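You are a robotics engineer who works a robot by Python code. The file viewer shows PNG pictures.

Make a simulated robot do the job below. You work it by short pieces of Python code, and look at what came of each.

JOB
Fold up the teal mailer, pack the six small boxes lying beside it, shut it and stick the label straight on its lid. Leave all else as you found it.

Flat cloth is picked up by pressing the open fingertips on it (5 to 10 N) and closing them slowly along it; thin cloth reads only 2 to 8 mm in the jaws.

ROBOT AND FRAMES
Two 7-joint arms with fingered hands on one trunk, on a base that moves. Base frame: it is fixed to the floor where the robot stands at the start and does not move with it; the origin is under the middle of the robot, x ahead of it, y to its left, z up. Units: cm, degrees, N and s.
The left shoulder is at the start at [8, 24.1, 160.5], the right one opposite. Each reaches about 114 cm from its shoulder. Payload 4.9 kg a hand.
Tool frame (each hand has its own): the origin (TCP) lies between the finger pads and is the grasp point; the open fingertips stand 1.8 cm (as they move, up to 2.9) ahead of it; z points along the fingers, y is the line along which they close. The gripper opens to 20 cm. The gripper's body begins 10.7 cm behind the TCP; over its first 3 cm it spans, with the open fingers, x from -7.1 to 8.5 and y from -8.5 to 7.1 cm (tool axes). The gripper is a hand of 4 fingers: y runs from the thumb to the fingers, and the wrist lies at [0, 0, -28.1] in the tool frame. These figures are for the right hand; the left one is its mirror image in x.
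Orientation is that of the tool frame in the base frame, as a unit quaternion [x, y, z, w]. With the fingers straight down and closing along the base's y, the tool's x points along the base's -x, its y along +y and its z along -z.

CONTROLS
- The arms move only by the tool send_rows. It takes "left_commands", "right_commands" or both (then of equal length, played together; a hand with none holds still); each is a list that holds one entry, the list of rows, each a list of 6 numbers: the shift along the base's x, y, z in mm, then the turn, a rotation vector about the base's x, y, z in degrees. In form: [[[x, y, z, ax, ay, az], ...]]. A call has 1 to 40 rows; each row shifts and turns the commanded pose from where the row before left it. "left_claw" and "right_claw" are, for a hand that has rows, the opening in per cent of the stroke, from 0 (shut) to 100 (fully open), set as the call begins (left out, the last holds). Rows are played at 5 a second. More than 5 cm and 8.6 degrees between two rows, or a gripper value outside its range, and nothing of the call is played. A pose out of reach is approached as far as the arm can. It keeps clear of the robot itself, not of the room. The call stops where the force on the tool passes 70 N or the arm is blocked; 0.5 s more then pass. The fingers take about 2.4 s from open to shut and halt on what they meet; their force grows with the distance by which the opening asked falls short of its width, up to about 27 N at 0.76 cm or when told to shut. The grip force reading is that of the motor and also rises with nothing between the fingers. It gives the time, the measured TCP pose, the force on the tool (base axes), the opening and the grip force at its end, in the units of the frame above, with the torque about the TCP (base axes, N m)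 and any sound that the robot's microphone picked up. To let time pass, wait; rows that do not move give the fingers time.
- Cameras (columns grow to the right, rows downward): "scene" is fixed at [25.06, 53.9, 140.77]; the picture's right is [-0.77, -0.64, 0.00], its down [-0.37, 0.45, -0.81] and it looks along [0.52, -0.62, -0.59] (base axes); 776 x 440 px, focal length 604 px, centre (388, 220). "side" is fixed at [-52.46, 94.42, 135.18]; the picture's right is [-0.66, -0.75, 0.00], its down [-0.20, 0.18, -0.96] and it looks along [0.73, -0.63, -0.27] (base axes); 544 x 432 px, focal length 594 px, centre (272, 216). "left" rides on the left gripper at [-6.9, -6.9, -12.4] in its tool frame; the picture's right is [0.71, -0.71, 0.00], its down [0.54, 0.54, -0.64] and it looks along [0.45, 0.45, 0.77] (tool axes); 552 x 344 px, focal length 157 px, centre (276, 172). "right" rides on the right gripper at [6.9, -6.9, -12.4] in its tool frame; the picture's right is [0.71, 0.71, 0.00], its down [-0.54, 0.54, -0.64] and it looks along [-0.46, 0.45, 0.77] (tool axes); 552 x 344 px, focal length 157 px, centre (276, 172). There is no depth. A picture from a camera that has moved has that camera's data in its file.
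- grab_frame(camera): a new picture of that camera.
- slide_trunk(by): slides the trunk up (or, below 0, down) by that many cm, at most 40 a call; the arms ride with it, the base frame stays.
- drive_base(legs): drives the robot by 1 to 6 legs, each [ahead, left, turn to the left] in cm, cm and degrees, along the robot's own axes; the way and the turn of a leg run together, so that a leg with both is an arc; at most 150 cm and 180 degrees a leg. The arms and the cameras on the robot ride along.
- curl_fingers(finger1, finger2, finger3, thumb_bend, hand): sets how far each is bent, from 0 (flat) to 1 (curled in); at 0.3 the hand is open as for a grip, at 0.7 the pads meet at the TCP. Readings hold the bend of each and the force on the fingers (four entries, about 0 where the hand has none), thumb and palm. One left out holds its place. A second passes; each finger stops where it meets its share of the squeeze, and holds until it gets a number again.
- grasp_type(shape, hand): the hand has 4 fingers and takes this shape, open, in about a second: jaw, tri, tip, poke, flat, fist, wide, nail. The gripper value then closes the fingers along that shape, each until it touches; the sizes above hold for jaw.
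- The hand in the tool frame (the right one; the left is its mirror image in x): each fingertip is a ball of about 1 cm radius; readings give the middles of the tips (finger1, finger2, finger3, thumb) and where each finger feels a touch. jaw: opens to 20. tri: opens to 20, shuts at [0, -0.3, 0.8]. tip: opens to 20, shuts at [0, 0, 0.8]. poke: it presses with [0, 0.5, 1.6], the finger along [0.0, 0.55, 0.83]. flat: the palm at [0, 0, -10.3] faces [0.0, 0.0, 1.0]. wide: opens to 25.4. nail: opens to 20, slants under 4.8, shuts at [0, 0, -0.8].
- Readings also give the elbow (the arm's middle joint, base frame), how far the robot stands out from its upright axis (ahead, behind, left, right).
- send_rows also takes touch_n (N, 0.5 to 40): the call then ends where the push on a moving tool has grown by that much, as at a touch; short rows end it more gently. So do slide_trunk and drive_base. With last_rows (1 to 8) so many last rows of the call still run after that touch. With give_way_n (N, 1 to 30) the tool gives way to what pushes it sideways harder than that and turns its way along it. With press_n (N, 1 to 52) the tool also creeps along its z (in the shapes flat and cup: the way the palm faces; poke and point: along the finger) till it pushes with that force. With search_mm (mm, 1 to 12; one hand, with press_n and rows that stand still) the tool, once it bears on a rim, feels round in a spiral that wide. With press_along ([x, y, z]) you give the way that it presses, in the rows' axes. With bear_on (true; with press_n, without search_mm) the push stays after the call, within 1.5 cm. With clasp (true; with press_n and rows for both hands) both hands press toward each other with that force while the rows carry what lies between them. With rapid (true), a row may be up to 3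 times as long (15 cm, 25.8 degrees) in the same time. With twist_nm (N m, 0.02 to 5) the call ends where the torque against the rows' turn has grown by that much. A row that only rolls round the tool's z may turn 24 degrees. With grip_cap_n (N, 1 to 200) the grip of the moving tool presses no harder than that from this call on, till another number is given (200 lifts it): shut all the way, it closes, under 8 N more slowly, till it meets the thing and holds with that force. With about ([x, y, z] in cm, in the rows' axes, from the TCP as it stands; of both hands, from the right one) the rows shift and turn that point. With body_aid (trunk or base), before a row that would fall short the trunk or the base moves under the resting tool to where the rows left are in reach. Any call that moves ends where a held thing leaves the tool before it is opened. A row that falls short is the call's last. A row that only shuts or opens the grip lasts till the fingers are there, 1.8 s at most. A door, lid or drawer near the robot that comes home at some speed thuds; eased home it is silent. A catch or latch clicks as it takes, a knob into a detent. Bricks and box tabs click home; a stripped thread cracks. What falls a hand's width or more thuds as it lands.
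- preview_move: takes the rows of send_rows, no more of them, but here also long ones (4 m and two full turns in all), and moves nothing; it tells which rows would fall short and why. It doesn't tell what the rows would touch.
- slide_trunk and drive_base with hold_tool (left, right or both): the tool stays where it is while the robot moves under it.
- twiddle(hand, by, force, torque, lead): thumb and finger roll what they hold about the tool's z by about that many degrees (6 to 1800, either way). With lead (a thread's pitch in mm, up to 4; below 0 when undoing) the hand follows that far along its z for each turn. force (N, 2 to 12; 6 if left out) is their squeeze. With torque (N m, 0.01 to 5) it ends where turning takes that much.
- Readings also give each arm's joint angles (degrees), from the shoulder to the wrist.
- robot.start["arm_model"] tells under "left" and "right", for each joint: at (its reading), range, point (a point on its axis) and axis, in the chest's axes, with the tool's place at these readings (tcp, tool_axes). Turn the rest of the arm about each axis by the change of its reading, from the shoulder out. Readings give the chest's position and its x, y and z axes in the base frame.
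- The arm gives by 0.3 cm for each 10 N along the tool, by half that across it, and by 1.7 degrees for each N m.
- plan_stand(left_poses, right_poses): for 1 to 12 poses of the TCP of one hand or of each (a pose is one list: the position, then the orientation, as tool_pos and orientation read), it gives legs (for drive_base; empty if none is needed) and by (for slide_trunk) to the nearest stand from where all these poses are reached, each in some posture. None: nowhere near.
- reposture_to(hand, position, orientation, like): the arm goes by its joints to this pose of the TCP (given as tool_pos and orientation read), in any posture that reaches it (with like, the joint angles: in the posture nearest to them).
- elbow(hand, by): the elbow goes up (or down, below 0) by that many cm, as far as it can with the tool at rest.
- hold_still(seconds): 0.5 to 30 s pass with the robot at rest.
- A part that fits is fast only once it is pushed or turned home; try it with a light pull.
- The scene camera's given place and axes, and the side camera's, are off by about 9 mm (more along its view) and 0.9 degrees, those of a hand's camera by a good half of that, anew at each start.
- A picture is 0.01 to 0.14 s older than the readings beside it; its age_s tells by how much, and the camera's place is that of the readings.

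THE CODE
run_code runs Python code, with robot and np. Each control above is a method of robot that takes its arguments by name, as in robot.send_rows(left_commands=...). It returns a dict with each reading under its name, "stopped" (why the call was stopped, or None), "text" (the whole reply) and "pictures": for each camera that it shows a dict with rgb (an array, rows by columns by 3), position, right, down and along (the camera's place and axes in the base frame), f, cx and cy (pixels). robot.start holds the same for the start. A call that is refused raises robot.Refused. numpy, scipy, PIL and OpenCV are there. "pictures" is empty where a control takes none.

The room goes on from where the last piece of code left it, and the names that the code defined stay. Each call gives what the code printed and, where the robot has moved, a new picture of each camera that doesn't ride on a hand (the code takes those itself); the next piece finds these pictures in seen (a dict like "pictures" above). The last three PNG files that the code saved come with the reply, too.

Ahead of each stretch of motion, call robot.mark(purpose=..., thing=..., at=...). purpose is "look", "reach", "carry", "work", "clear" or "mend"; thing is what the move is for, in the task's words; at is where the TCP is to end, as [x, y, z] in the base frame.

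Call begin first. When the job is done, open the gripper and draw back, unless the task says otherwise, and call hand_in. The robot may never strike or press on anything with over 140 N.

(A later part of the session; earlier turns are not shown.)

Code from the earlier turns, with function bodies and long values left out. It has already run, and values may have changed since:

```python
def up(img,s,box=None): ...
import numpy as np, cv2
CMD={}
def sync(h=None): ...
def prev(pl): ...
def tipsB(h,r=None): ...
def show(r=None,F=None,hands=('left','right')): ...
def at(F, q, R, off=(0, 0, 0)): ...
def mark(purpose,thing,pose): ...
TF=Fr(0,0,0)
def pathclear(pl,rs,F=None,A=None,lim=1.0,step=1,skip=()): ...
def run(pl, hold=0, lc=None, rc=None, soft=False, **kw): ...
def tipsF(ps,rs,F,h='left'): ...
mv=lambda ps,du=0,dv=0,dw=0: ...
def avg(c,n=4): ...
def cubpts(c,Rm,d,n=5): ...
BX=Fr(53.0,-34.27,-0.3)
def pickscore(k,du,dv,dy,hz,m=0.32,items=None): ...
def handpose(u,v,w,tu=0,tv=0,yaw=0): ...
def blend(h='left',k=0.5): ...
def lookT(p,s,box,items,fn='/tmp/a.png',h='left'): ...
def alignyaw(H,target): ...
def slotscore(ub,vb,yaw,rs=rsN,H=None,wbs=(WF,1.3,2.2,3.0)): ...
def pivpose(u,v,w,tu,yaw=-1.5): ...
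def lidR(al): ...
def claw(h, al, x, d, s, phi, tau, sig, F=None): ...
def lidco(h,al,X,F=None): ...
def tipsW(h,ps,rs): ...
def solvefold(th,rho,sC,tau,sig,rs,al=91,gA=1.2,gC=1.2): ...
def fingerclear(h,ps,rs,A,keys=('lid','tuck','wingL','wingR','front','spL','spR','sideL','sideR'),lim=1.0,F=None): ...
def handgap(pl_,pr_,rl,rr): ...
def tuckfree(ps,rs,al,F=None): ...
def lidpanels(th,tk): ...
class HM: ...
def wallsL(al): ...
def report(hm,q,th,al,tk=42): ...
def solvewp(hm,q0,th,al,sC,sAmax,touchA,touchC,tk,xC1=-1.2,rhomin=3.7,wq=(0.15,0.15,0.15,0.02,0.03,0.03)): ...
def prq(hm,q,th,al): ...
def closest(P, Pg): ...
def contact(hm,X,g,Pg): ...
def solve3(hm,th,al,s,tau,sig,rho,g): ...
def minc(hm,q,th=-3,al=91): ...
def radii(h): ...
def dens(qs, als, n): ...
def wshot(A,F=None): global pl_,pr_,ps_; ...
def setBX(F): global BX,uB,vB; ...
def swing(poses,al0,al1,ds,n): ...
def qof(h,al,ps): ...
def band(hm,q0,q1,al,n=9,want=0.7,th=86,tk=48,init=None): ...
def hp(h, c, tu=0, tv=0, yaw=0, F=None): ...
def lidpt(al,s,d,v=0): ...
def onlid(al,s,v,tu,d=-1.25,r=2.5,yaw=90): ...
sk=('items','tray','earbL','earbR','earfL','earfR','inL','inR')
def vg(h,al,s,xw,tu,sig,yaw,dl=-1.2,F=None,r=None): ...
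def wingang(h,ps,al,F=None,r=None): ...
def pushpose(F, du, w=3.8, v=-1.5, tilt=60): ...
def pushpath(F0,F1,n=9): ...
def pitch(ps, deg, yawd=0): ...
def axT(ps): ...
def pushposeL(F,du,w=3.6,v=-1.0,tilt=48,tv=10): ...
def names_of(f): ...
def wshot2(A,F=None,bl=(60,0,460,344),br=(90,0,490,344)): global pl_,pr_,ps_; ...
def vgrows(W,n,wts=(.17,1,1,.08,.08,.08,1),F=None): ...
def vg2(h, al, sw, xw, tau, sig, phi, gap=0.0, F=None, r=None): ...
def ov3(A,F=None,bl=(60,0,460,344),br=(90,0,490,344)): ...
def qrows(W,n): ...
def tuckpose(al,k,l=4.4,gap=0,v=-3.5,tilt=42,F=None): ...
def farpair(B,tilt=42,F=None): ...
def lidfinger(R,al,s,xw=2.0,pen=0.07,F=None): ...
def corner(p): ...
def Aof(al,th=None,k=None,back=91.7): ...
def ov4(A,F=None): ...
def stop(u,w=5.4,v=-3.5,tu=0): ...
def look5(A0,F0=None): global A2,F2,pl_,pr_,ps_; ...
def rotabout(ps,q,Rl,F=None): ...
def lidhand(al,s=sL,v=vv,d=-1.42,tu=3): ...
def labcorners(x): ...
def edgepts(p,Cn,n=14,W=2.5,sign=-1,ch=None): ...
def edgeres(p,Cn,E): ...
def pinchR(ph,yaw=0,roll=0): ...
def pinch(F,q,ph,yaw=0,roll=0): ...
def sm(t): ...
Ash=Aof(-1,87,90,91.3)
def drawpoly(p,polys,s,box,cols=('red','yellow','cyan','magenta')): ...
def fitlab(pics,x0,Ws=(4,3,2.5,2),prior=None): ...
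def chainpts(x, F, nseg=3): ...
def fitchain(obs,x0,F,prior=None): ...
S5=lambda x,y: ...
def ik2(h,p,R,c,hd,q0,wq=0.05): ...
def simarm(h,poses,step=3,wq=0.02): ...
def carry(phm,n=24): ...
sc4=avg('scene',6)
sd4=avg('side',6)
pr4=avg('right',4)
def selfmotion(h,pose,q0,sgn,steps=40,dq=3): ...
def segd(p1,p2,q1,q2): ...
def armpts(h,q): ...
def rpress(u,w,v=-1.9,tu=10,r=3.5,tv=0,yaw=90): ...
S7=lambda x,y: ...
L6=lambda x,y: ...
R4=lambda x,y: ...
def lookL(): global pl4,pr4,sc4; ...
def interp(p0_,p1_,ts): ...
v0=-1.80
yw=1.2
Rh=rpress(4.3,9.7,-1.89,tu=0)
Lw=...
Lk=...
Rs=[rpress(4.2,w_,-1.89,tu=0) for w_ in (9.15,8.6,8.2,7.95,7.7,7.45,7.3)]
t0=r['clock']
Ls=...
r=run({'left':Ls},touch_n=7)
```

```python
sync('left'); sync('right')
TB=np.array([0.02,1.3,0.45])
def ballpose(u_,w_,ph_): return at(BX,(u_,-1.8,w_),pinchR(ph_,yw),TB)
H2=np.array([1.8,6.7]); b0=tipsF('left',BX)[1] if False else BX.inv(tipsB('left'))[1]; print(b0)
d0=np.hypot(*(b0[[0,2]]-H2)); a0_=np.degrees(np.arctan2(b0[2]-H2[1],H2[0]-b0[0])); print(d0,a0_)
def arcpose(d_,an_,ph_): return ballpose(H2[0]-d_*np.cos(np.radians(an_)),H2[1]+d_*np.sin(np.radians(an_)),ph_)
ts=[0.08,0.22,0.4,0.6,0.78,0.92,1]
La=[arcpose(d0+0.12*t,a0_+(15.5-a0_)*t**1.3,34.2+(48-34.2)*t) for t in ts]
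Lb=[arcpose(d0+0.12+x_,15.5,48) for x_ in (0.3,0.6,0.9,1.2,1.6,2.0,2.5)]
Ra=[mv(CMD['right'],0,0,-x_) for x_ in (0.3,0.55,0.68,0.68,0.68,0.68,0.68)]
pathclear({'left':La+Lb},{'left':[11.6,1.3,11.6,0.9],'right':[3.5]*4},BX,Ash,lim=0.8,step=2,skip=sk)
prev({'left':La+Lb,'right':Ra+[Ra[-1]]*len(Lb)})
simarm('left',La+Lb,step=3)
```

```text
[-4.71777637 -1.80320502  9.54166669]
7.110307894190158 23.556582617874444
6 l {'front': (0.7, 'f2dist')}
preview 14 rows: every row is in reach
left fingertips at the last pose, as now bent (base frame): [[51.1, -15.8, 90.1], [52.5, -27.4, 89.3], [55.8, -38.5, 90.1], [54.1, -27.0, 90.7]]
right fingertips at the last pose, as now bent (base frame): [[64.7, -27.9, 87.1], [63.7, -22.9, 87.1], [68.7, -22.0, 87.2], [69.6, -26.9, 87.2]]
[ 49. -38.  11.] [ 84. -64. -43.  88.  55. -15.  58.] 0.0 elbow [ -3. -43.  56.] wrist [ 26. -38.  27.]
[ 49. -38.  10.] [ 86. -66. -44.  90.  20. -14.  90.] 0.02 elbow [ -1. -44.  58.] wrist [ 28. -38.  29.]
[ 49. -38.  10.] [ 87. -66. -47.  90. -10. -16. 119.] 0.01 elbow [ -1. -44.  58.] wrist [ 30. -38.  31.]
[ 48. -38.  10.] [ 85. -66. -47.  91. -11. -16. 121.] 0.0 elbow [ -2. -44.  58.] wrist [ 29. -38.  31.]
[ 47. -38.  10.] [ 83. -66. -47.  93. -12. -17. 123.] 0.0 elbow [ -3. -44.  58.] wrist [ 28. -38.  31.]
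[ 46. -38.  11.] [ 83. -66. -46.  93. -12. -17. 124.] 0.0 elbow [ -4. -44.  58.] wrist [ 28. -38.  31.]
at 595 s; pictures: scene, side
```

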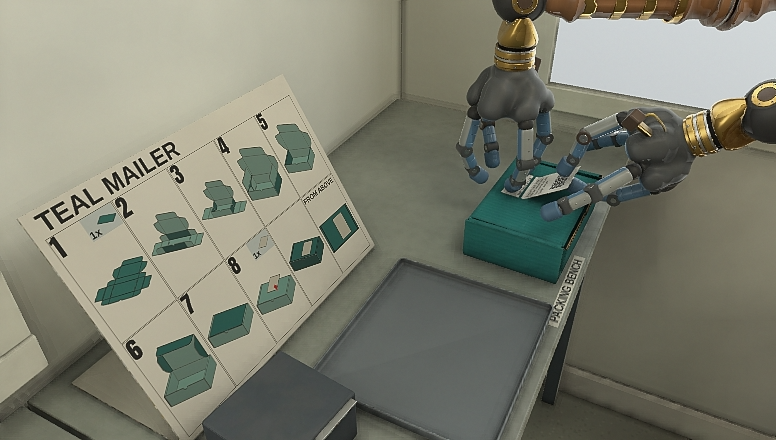

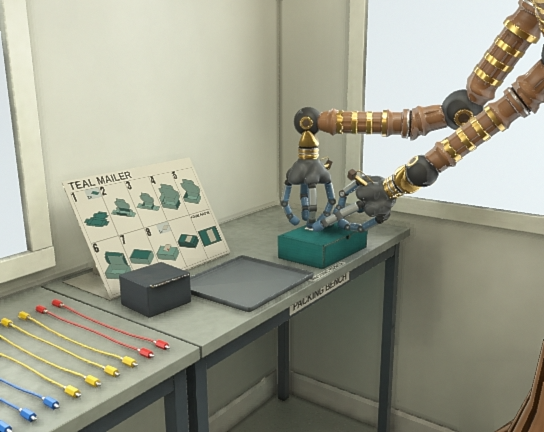

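```python
La=[arcpose(d0+0.38*t,a0_+(15.8-a0_)*t**1.3,34.2+(48-34.2)*t) for t in ts]
mark('clear','label',La[-1])
r=run({'left':La,'right':Ra},hold=2,soft=True)
print(r['left_grip_width'],r['left_fingertips'],r['left_finger forces'],r['left_wrist_force'])
show(F=BX)
lookL()
```

```text
>> ['left_mean force: [0.23, 0.2, 0.36]', 'right_mean force: [-2.48, -0.6, 15.2]', 'right_touch: [[3.27, -0.56, 1.92], [-0.61, 3.33, 1.94], -, -]']
1.3 [[-14.19, -0.02, -0.97], [0.01, 1.65, 0.85], [14.59, 0.07, -1.3], [-0.09, -1.49, 0.76]] [0.0, 0.1, 0.0, 0.0, 0.0, 0.1] [0.8, 0.1, -0.5]
t 597.3 stopped None | chest [-3.36, -29.47, 158.59] [('right_touch', [[3.27, -0.56, 1.92], [-0.61, 3.33, 1.94], None, None])]
  left tcp [-4.86 -1.83 10.12] err [-0.12 -0.06  0.18] 0.3 F [ 0.8 -0.  -0.5] M [ 0.02 -0.   -0.02] w 1.3 ff [0.0, 0.1, 0.0, 0.0, 0.0, 0.1]
     tips [[-5.7, 12.3, 10.9], [-5.5, -1.8, 8.4], [-5.5, -16.4, 11.0], [-3.2, -1.7, 10.5]] q [86, -66, -47, 91, -11, -17, 120] elbowT [ -1. -44.  58.]
  right tcp [ 6.86 -1.96  8.63] err [-0.15  0.07  0.53] 0.1 F [-2.  -0.3 15.4] M [0.04 0.33 0.01] w 5.04 ff [7.4, 8.1, 0.1, 0.0, 0.0, 0.1]
     tips [[4.4, -4.4, 7.8], [4.4, 0.4, 7.9], [9.3, 0.5, 7.7], [9.3, -4.4, 7.7]] q [13, 28, -41, 68, 18, -91, -109] elbowT [ 22. -54.  41.]
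pinch [-4.32 -1.82  9.52] [-0.09 23.17  1.01]
at 597 s; pictures: scene, side, a.png, b.png, c.png
```

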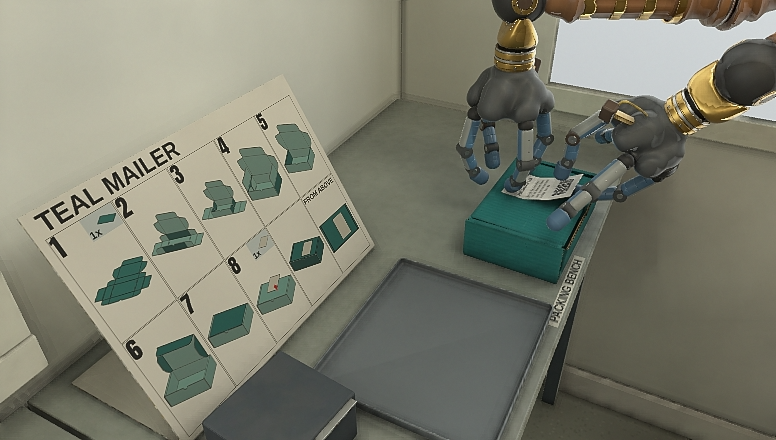

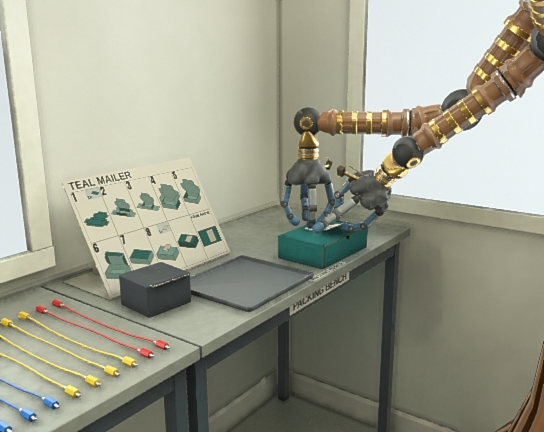

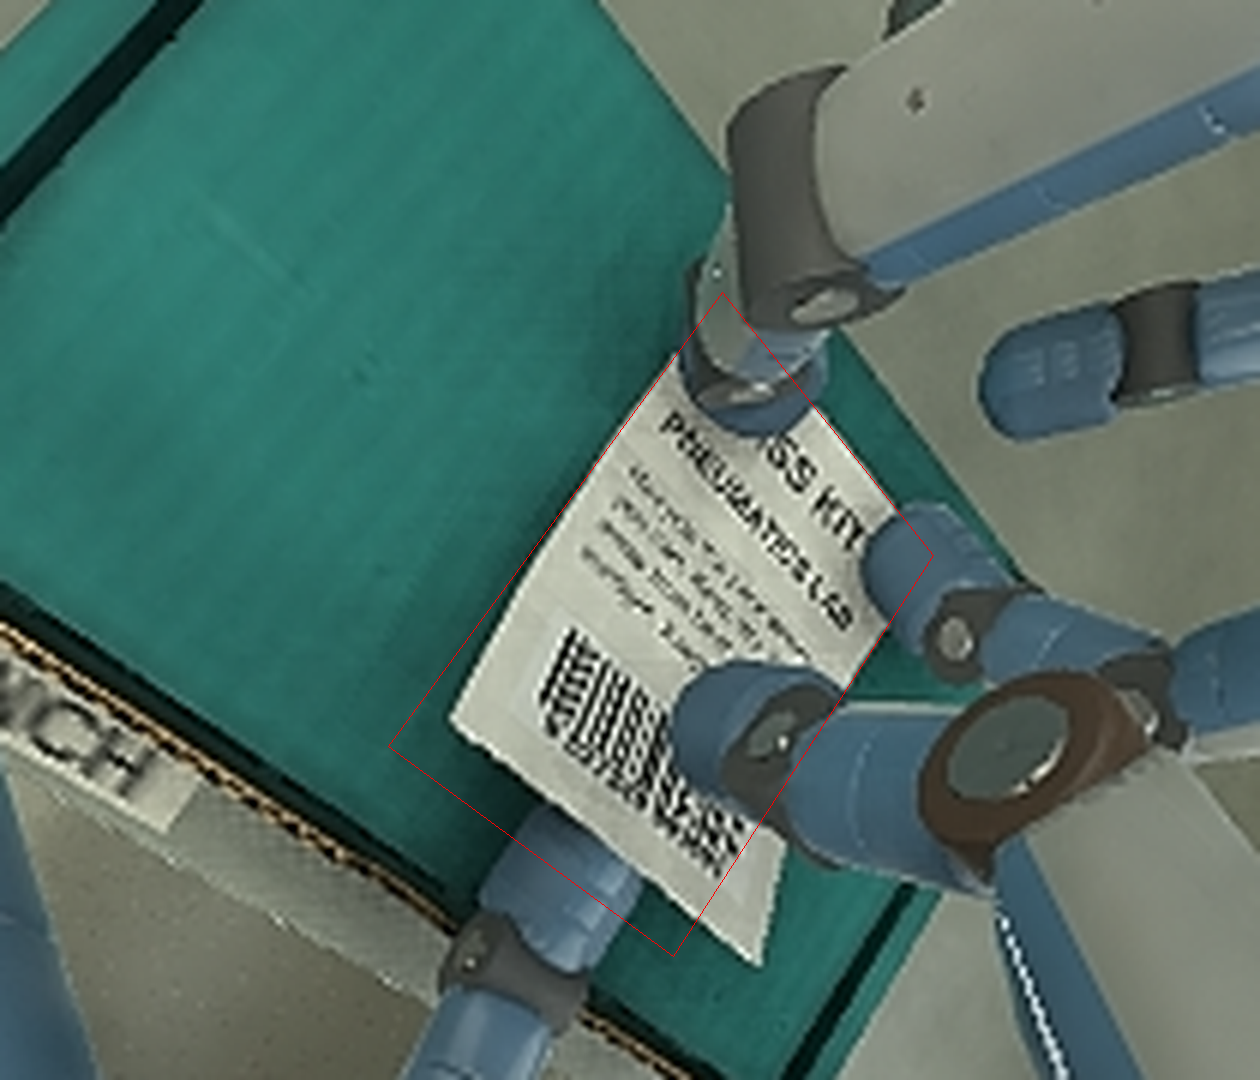

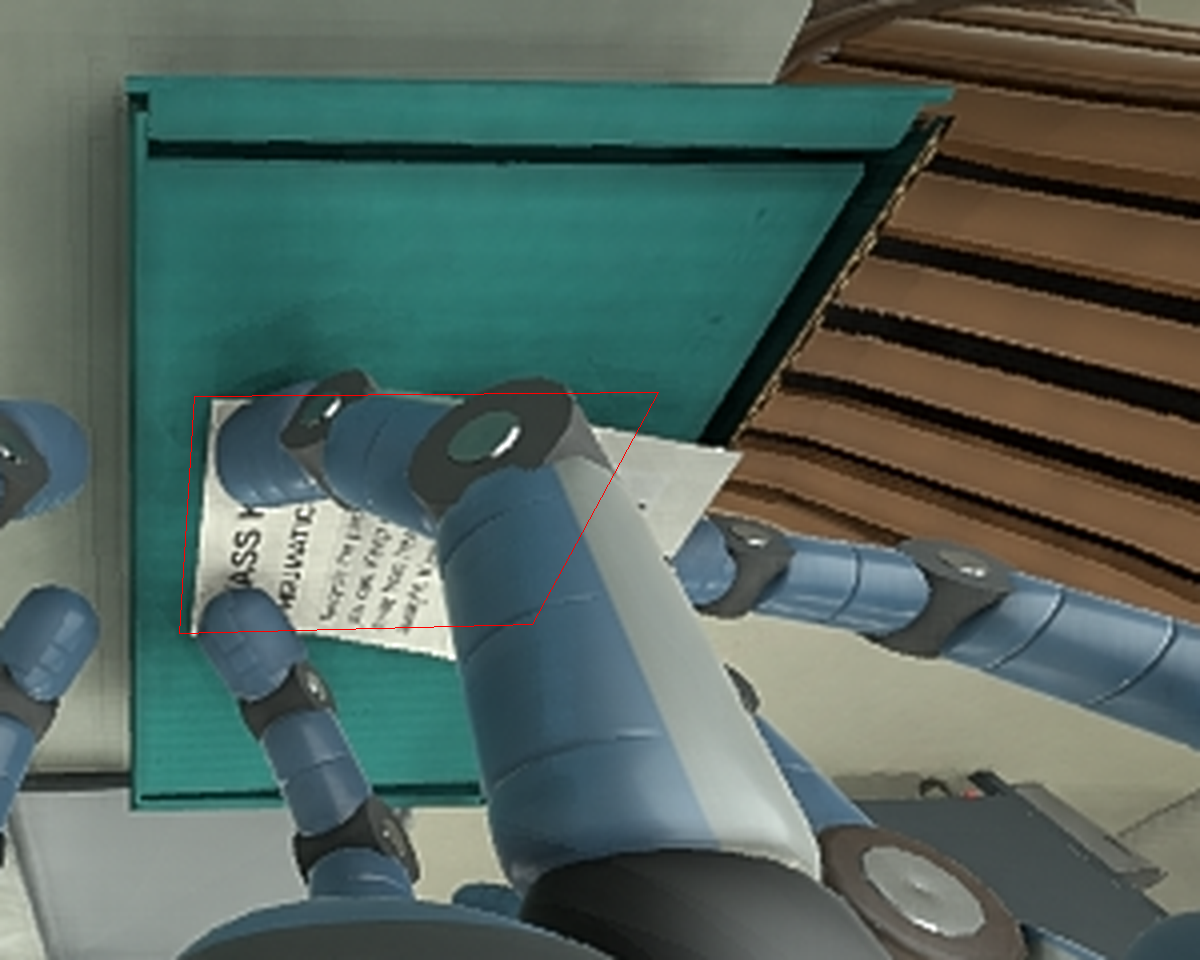

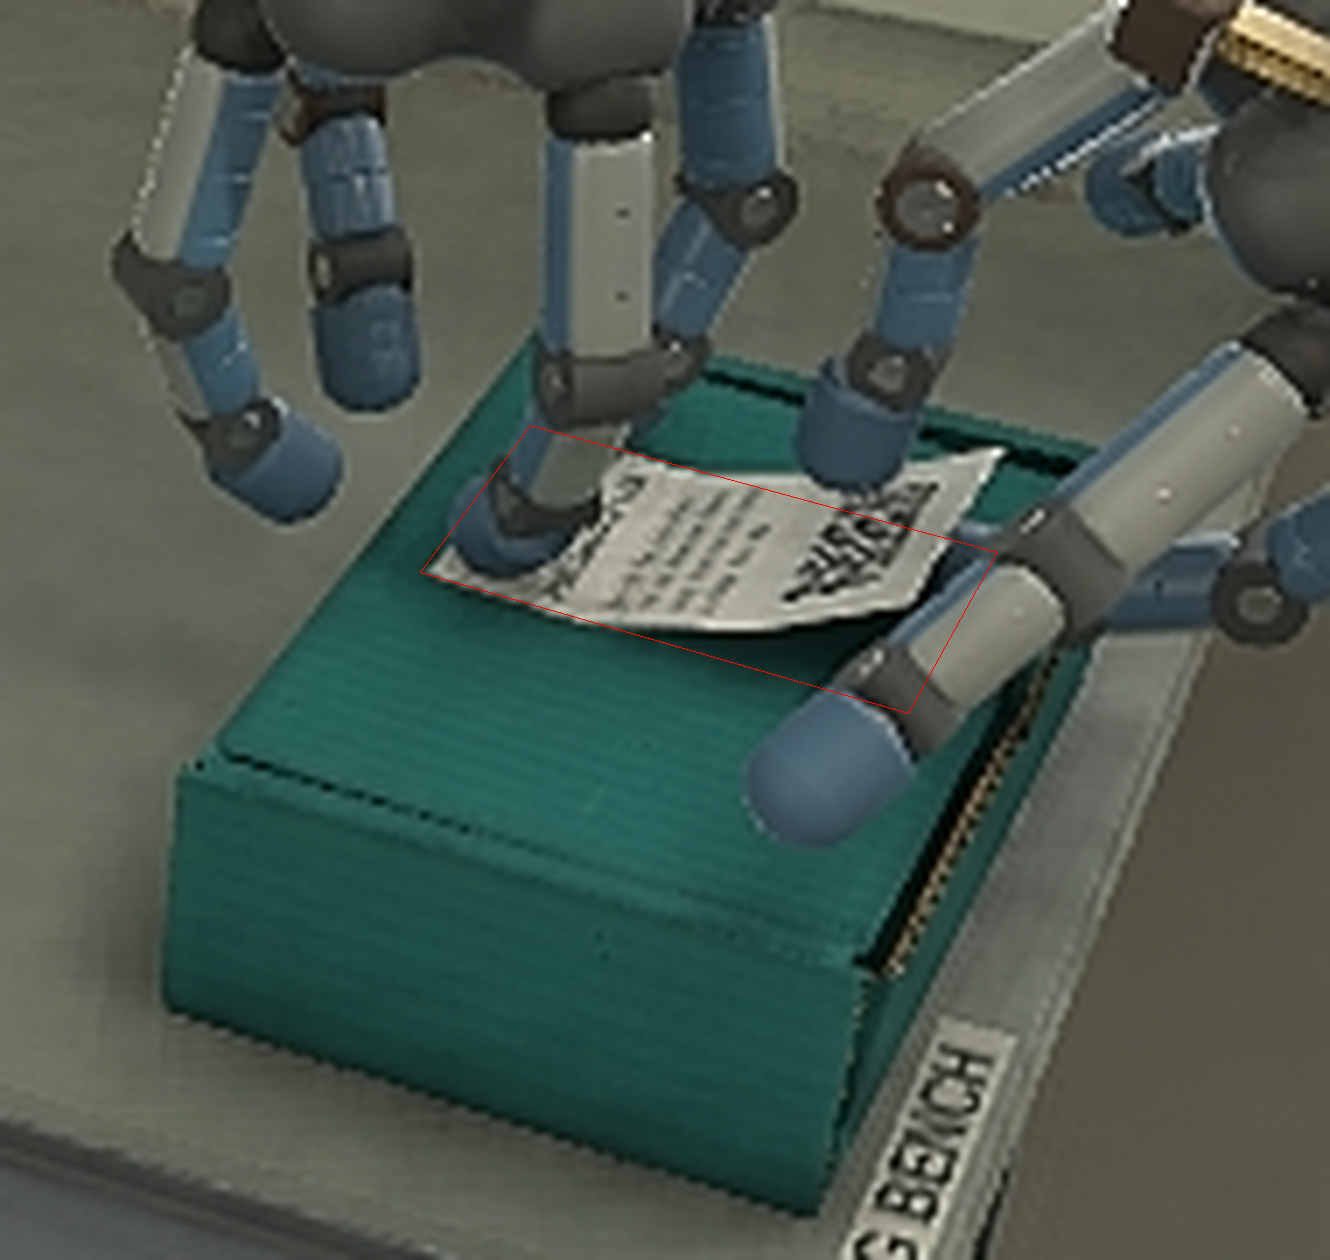

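```python
Ls=[mv(CMD['left'],du_,dv_,dw_) for du_,dv_,dw_ in ((-0.35,0,0.05),(-0.85,0,0.15),(-1.35,0,0.3),(-1.85,0.05,0.45),(-2.3,0.15,0.6),(-2.6,0.3,0.8))]
pathclear({'left':Ls},{'left':[14.4,1.65,14.4,1.5],'right':[3.5]*4},BX,Ash,lim=0.8,step=1,skip=sk)
prev({'left':Ls})
mark('clear','label',Ls[-1])
r=run({'left':Ls},touch_n=4.5)
print(r['left_grip_width'],r['left_fingertips'],r['left_finger forces'],r['left_wrist_force'])
show(F=BX)
lookL()
```

```text
0 l {'lid': (0.8, 'f2dist'), 'front': (0.6, 'f2dist')}
1 l {'front': (0.7, 'f2dist')}
preview 6 rows: every row is in reach
left fingertips at the last pose, as now bent (base frame): [[49.1, -13.2, 91.6], [51.9, -27.2, 89.1], [54.7, -41.5, 91.8], [54.3, -26.7, 91.3]]
  >> ['right_touch: [[3.28, -0.63, 1.95], [-0.61, 3.33, 1.88], -, -]']
1.3 [[-14.19, -0.02, -0.97], [0.01, 1.65, 0.85], [14.59, 0.07, -1.3], [-0.09, -1.49, 0.76]] [0.0, 0.0, 0.1, 0.1, 0.1, 0.0] [0.1, 0.2, 0.3]
t 599.1 stopped None | chest [-3.39, -29.47, 158.56] [('right_touch', [[3.28, -0.63, 1.95], [-0.61, 3.33, 1.88], None, None])]
  left tcp [-7.44 -1.4  10.91] err [-0.1   0.07  0.17] 0.3 F [0.1 0.2 0.3] M [0.01 0.03 0.02] w 1.3 ff [0.0, 0.0, 0.1, 0.1, 0.1, 0.0]
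     tips [[-8.3, 12.8, 11.7], [-8.1, -1.4, 9.2], [-8.1, -16.0, 11.8], [-5.8, -1.3, 11.3]] q [82, -67, -46, 95, -12, -18, 123] elbowT [ -4. -44.  58.]
  right tcp [ 6.89 -1.98  8.6 ] err [-0.11  0.04  0.5 ] 0.2 F [-3.2 -0.1 15.8] M [-0.13  0.35 -0.05] w 5.1 ff [10.0, 5.4, 0.1, 0.0, 0.1, 0.1]
     tips [[4.5, -4.4, 7.8], [4.4, 0.4, 7.8], [9.3, 0.5, 7.7], [9.4, -4.4, 7.7]] q [13, 28, -41, 68, 19, -91, -109] elbowT [ 22. -54.  41.]
pinch [-6.91 -1.39 10.31] [-0.09 23.17  1.01]
at 599 s; pictures: scene, side, a.png, b.png, c.png
```

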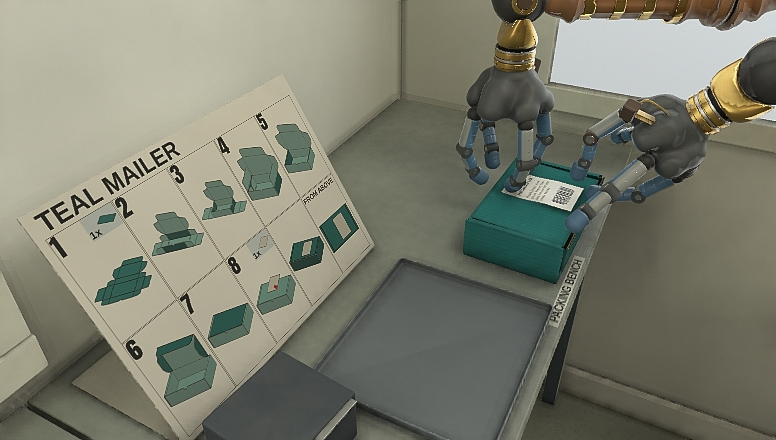

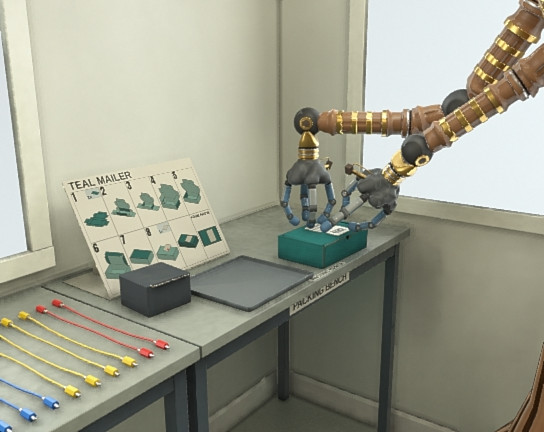

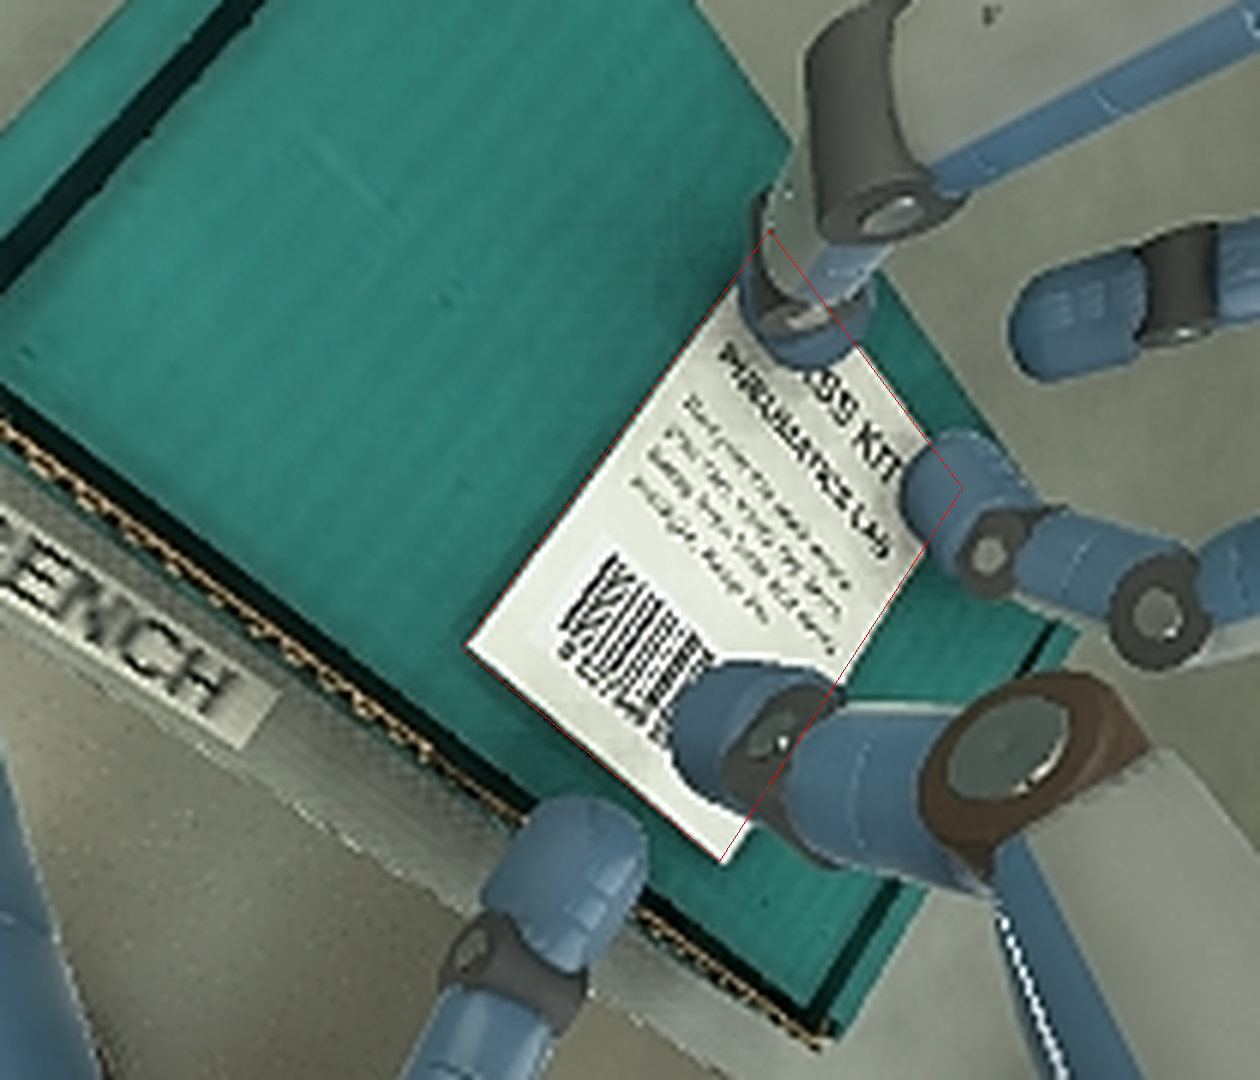

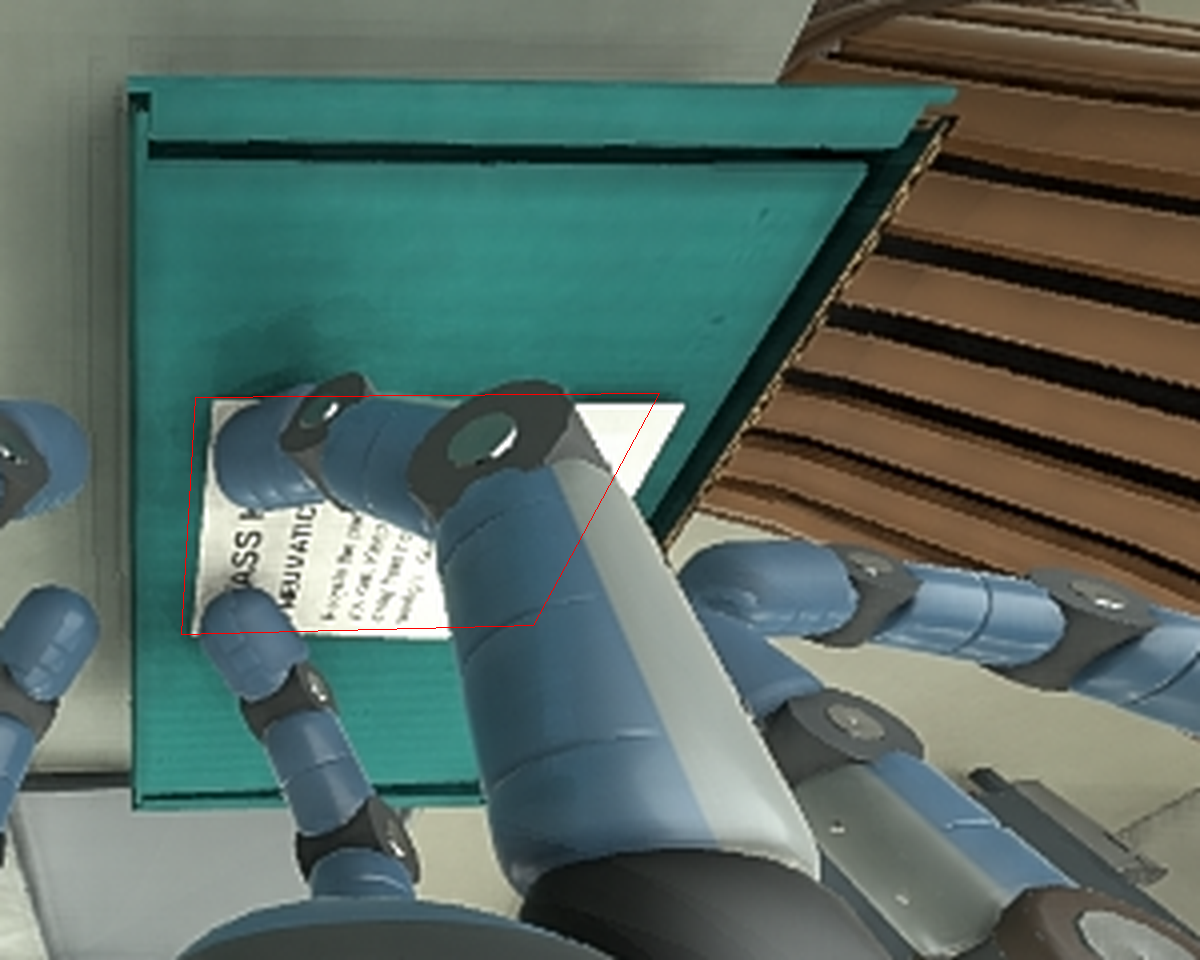

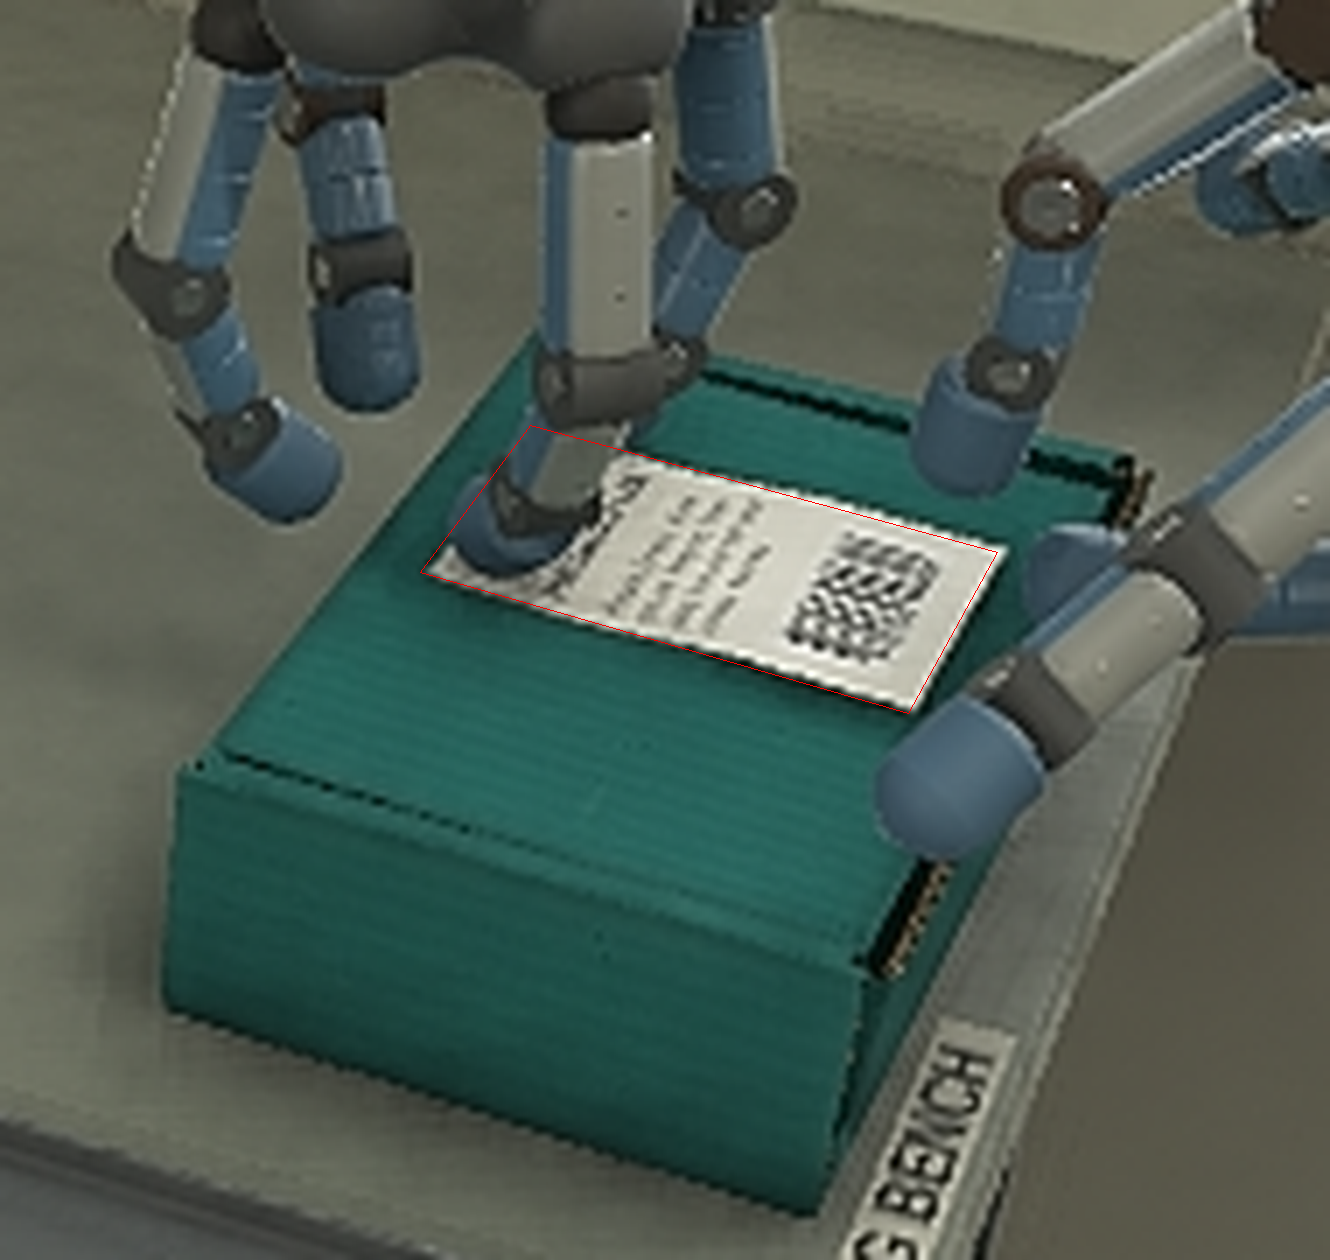

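```python
sync('left')
qa=TF.inv(CMD['left'][0]+0.8*CMD['left'][1][:,2]); qb=np.array([40,2,17.]); print(qa)
n=16; Ls=[]
for t in np.linspace(0,1,n+1)[1:]:
    s=0.3*t+0.7*sm(t)
    q=qa+(qb-qa)*[s**2,s,1-(1-s)**3]
    Ls.append(pinch(TF,q,48+7*sm(s),BX.h+1.0,-20*s))
vL=-1.9
R0=CMD['right']
def dab(u_,w_,tu=3.5): return rpress(u_,w_,vL,tu=tu)
Rs=[R0]*4+[dab(4.3,7.9,1),dab(3.6,8.7,2),dab(2.0,9.0,3),dab(0.5,8.9,4),dab(-0.15,8.35,4),dab(-0.2,7.8,4),dab(-0.2,7.45,4),dab(-0.2,7.28,4),dab(-0.2,7.28,4),dab(-0.2,7.28,4),dab(-0.2,7.28,4),dab(-0.2,7.28,4)]
pl={'left':Ls,'right':Rs}
pathclear(pl,{'left':[14.4,1.65,14.4,1.5],'right':[3.5]*4},BX,Ash,lim=1.0,step=2,skip=sk)
prev(pl)
simarm('left',Ls,step=4)
```

```text
[ 46.32780367 -37.30965535  10.31389608]
0 r {'lid': (-0.4, 'f1tip')}
2 r {'lid': (-0.4, 'f1tip')}
4 r {'lid': (0.2, 'f1tip')}
8 r {'lid': (0.7, 'f1tip')}
10 r {'lid': (-0.2, 'f1tip')}
12 r {'lid': (-0.3, 'f1tip')}
14 r {'lid': (-0.3, 'f1tip')}
15 r {'lid': (-0.3, 'f1tip')}
preview 16 rows: every row is in reach
left fingertips at the last pose, as now bent (base frame): [[31.1, 22.3, 95.6], [37.6, 9.4, 96.0], [44.4, -2.6, 101.5], [39.8, 11.0, 97.8]]
right fingertips at the last pose, as now bent (base frame): [[60.1, -28.5, 87.1], [59.2, -23.7, 87.1], [64.0, -22.8, 87.5], [64.9, -27.6, 87.5]]
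[ 46. -36.  11.] [ 81. -66. -47.  97. -13. -20. 126.] 0.0 elbow [ -5. -44.  58.] wrist [ 27. -36.  32.]
[ 45. -27.  15.] [ 81. -65. -46. 110.  -8. -33. 126.] 0.0 elbow [ -5. -43.  57.] wrist [ 27. -27.  36.]
[ 44. -14.  17.] [ 86. -60. -44. 121.  -4. -53. 127.] 0.0 elbow [ -2. -41.  54.] wrist [ 27. -14.  39.]
[41. -3. 18.] [ 93. -52. -42. 126.   1. -68. 128.] 0.0 elbow [  3. -37.  49.] wrist [25. -3. 41.]
[40.  2. 18.] [ 96. -48. -41. 127.   4. -74. 129.] 0.0 elbow [  4. -34.  46.] wrist [23.  2. 41.]
at 599 s; pictures: scene, side
```

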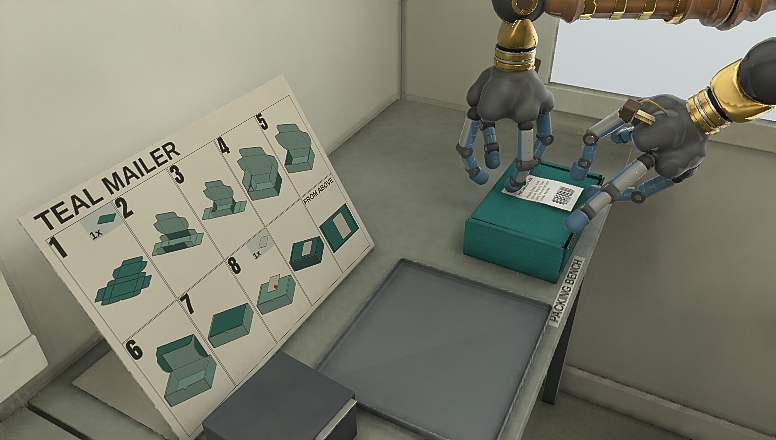

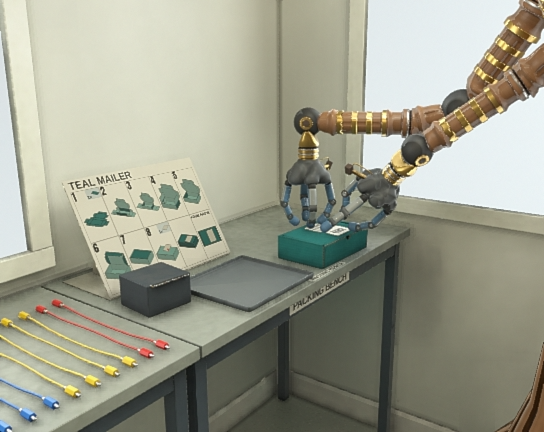

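```python
mark('work','label',Rs[-1])
r=run(pl,soft=True)
show(F=BX)
def lookR():
    global sc4,pr4,sd4
    sc4=avg('scene',6); pr4=avg('right',4); sd4=avg('side',6)
    T_=np.array([BX.p(np.array([u_,-1.89+v_,6.72-0.27*(7-u_)/14.3])) for u_,v_ in ((5.6,3.81),(5.6,-3.81),(-5.83,-3.81),(-5.83,3.81))])
    up(sd4['rgb'],12,(270,195,380,275)).save('/tmp/a.png')
    drawpoly(pr4,[T_],3.5,(150,10,500,260)).save('/tmp/b.png')
    drawpoly(sc4,[T_],8,(455,130,615,290)).save('/tmp/c.png')
lookR()
```

```text
>> ['right_touch: [[3.23, 0.58, 1.92], [0.58, 3.32, 1.91], -, -]']
t 603.4 stopped None | chest [-3.4, -29.18, 158.66] [('right_touch', [[3.23, 0.58, 1.92], [0.58, 3.32, 1.91], None, None])]
  left tcp [-14.52  37.71  17.58] err [ 0.19 -0.03 -0.08] 0.2 F [ 0.7 -0.1 -0.9] M [ 0.01 -0.02  0.02] w 1.3 ff [0.0, 0.0, 0.0, 0.0, 0.0, 0.0]
     tips [[-19.6, 51.3, 15.8], [-15.3, 37.1, 16.0], [-11.0, 24.1, 21.5], [-13.0, 38.3, 17.7]] q [87, -42, -39, 127, 5, -73, 139] elbowT [ -1. -31.  43.]
  right tcp [ 2.07 -1.69  8.72] err [-0.14  0.21  0.47] 0.3 F [-1.3 -1.2 13.6] M [-0.11  0.36  0.03] w 5.05 ff [7.9, 4.9, 0.1, 0.0, 0.0, 0.0]
     tips [[-0.2, -4.1, 7.8], [-0.3, 0.7, 7.6], [4.6, 0.8, 8.0], [4.6, -4.2, 8.0]] q [19, 18, -44, 82, 10, -92, -109] elbowT [ 15. -54.  37.]
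at 603 s; pictures: scene, side, a.png, b.png, c.png
```

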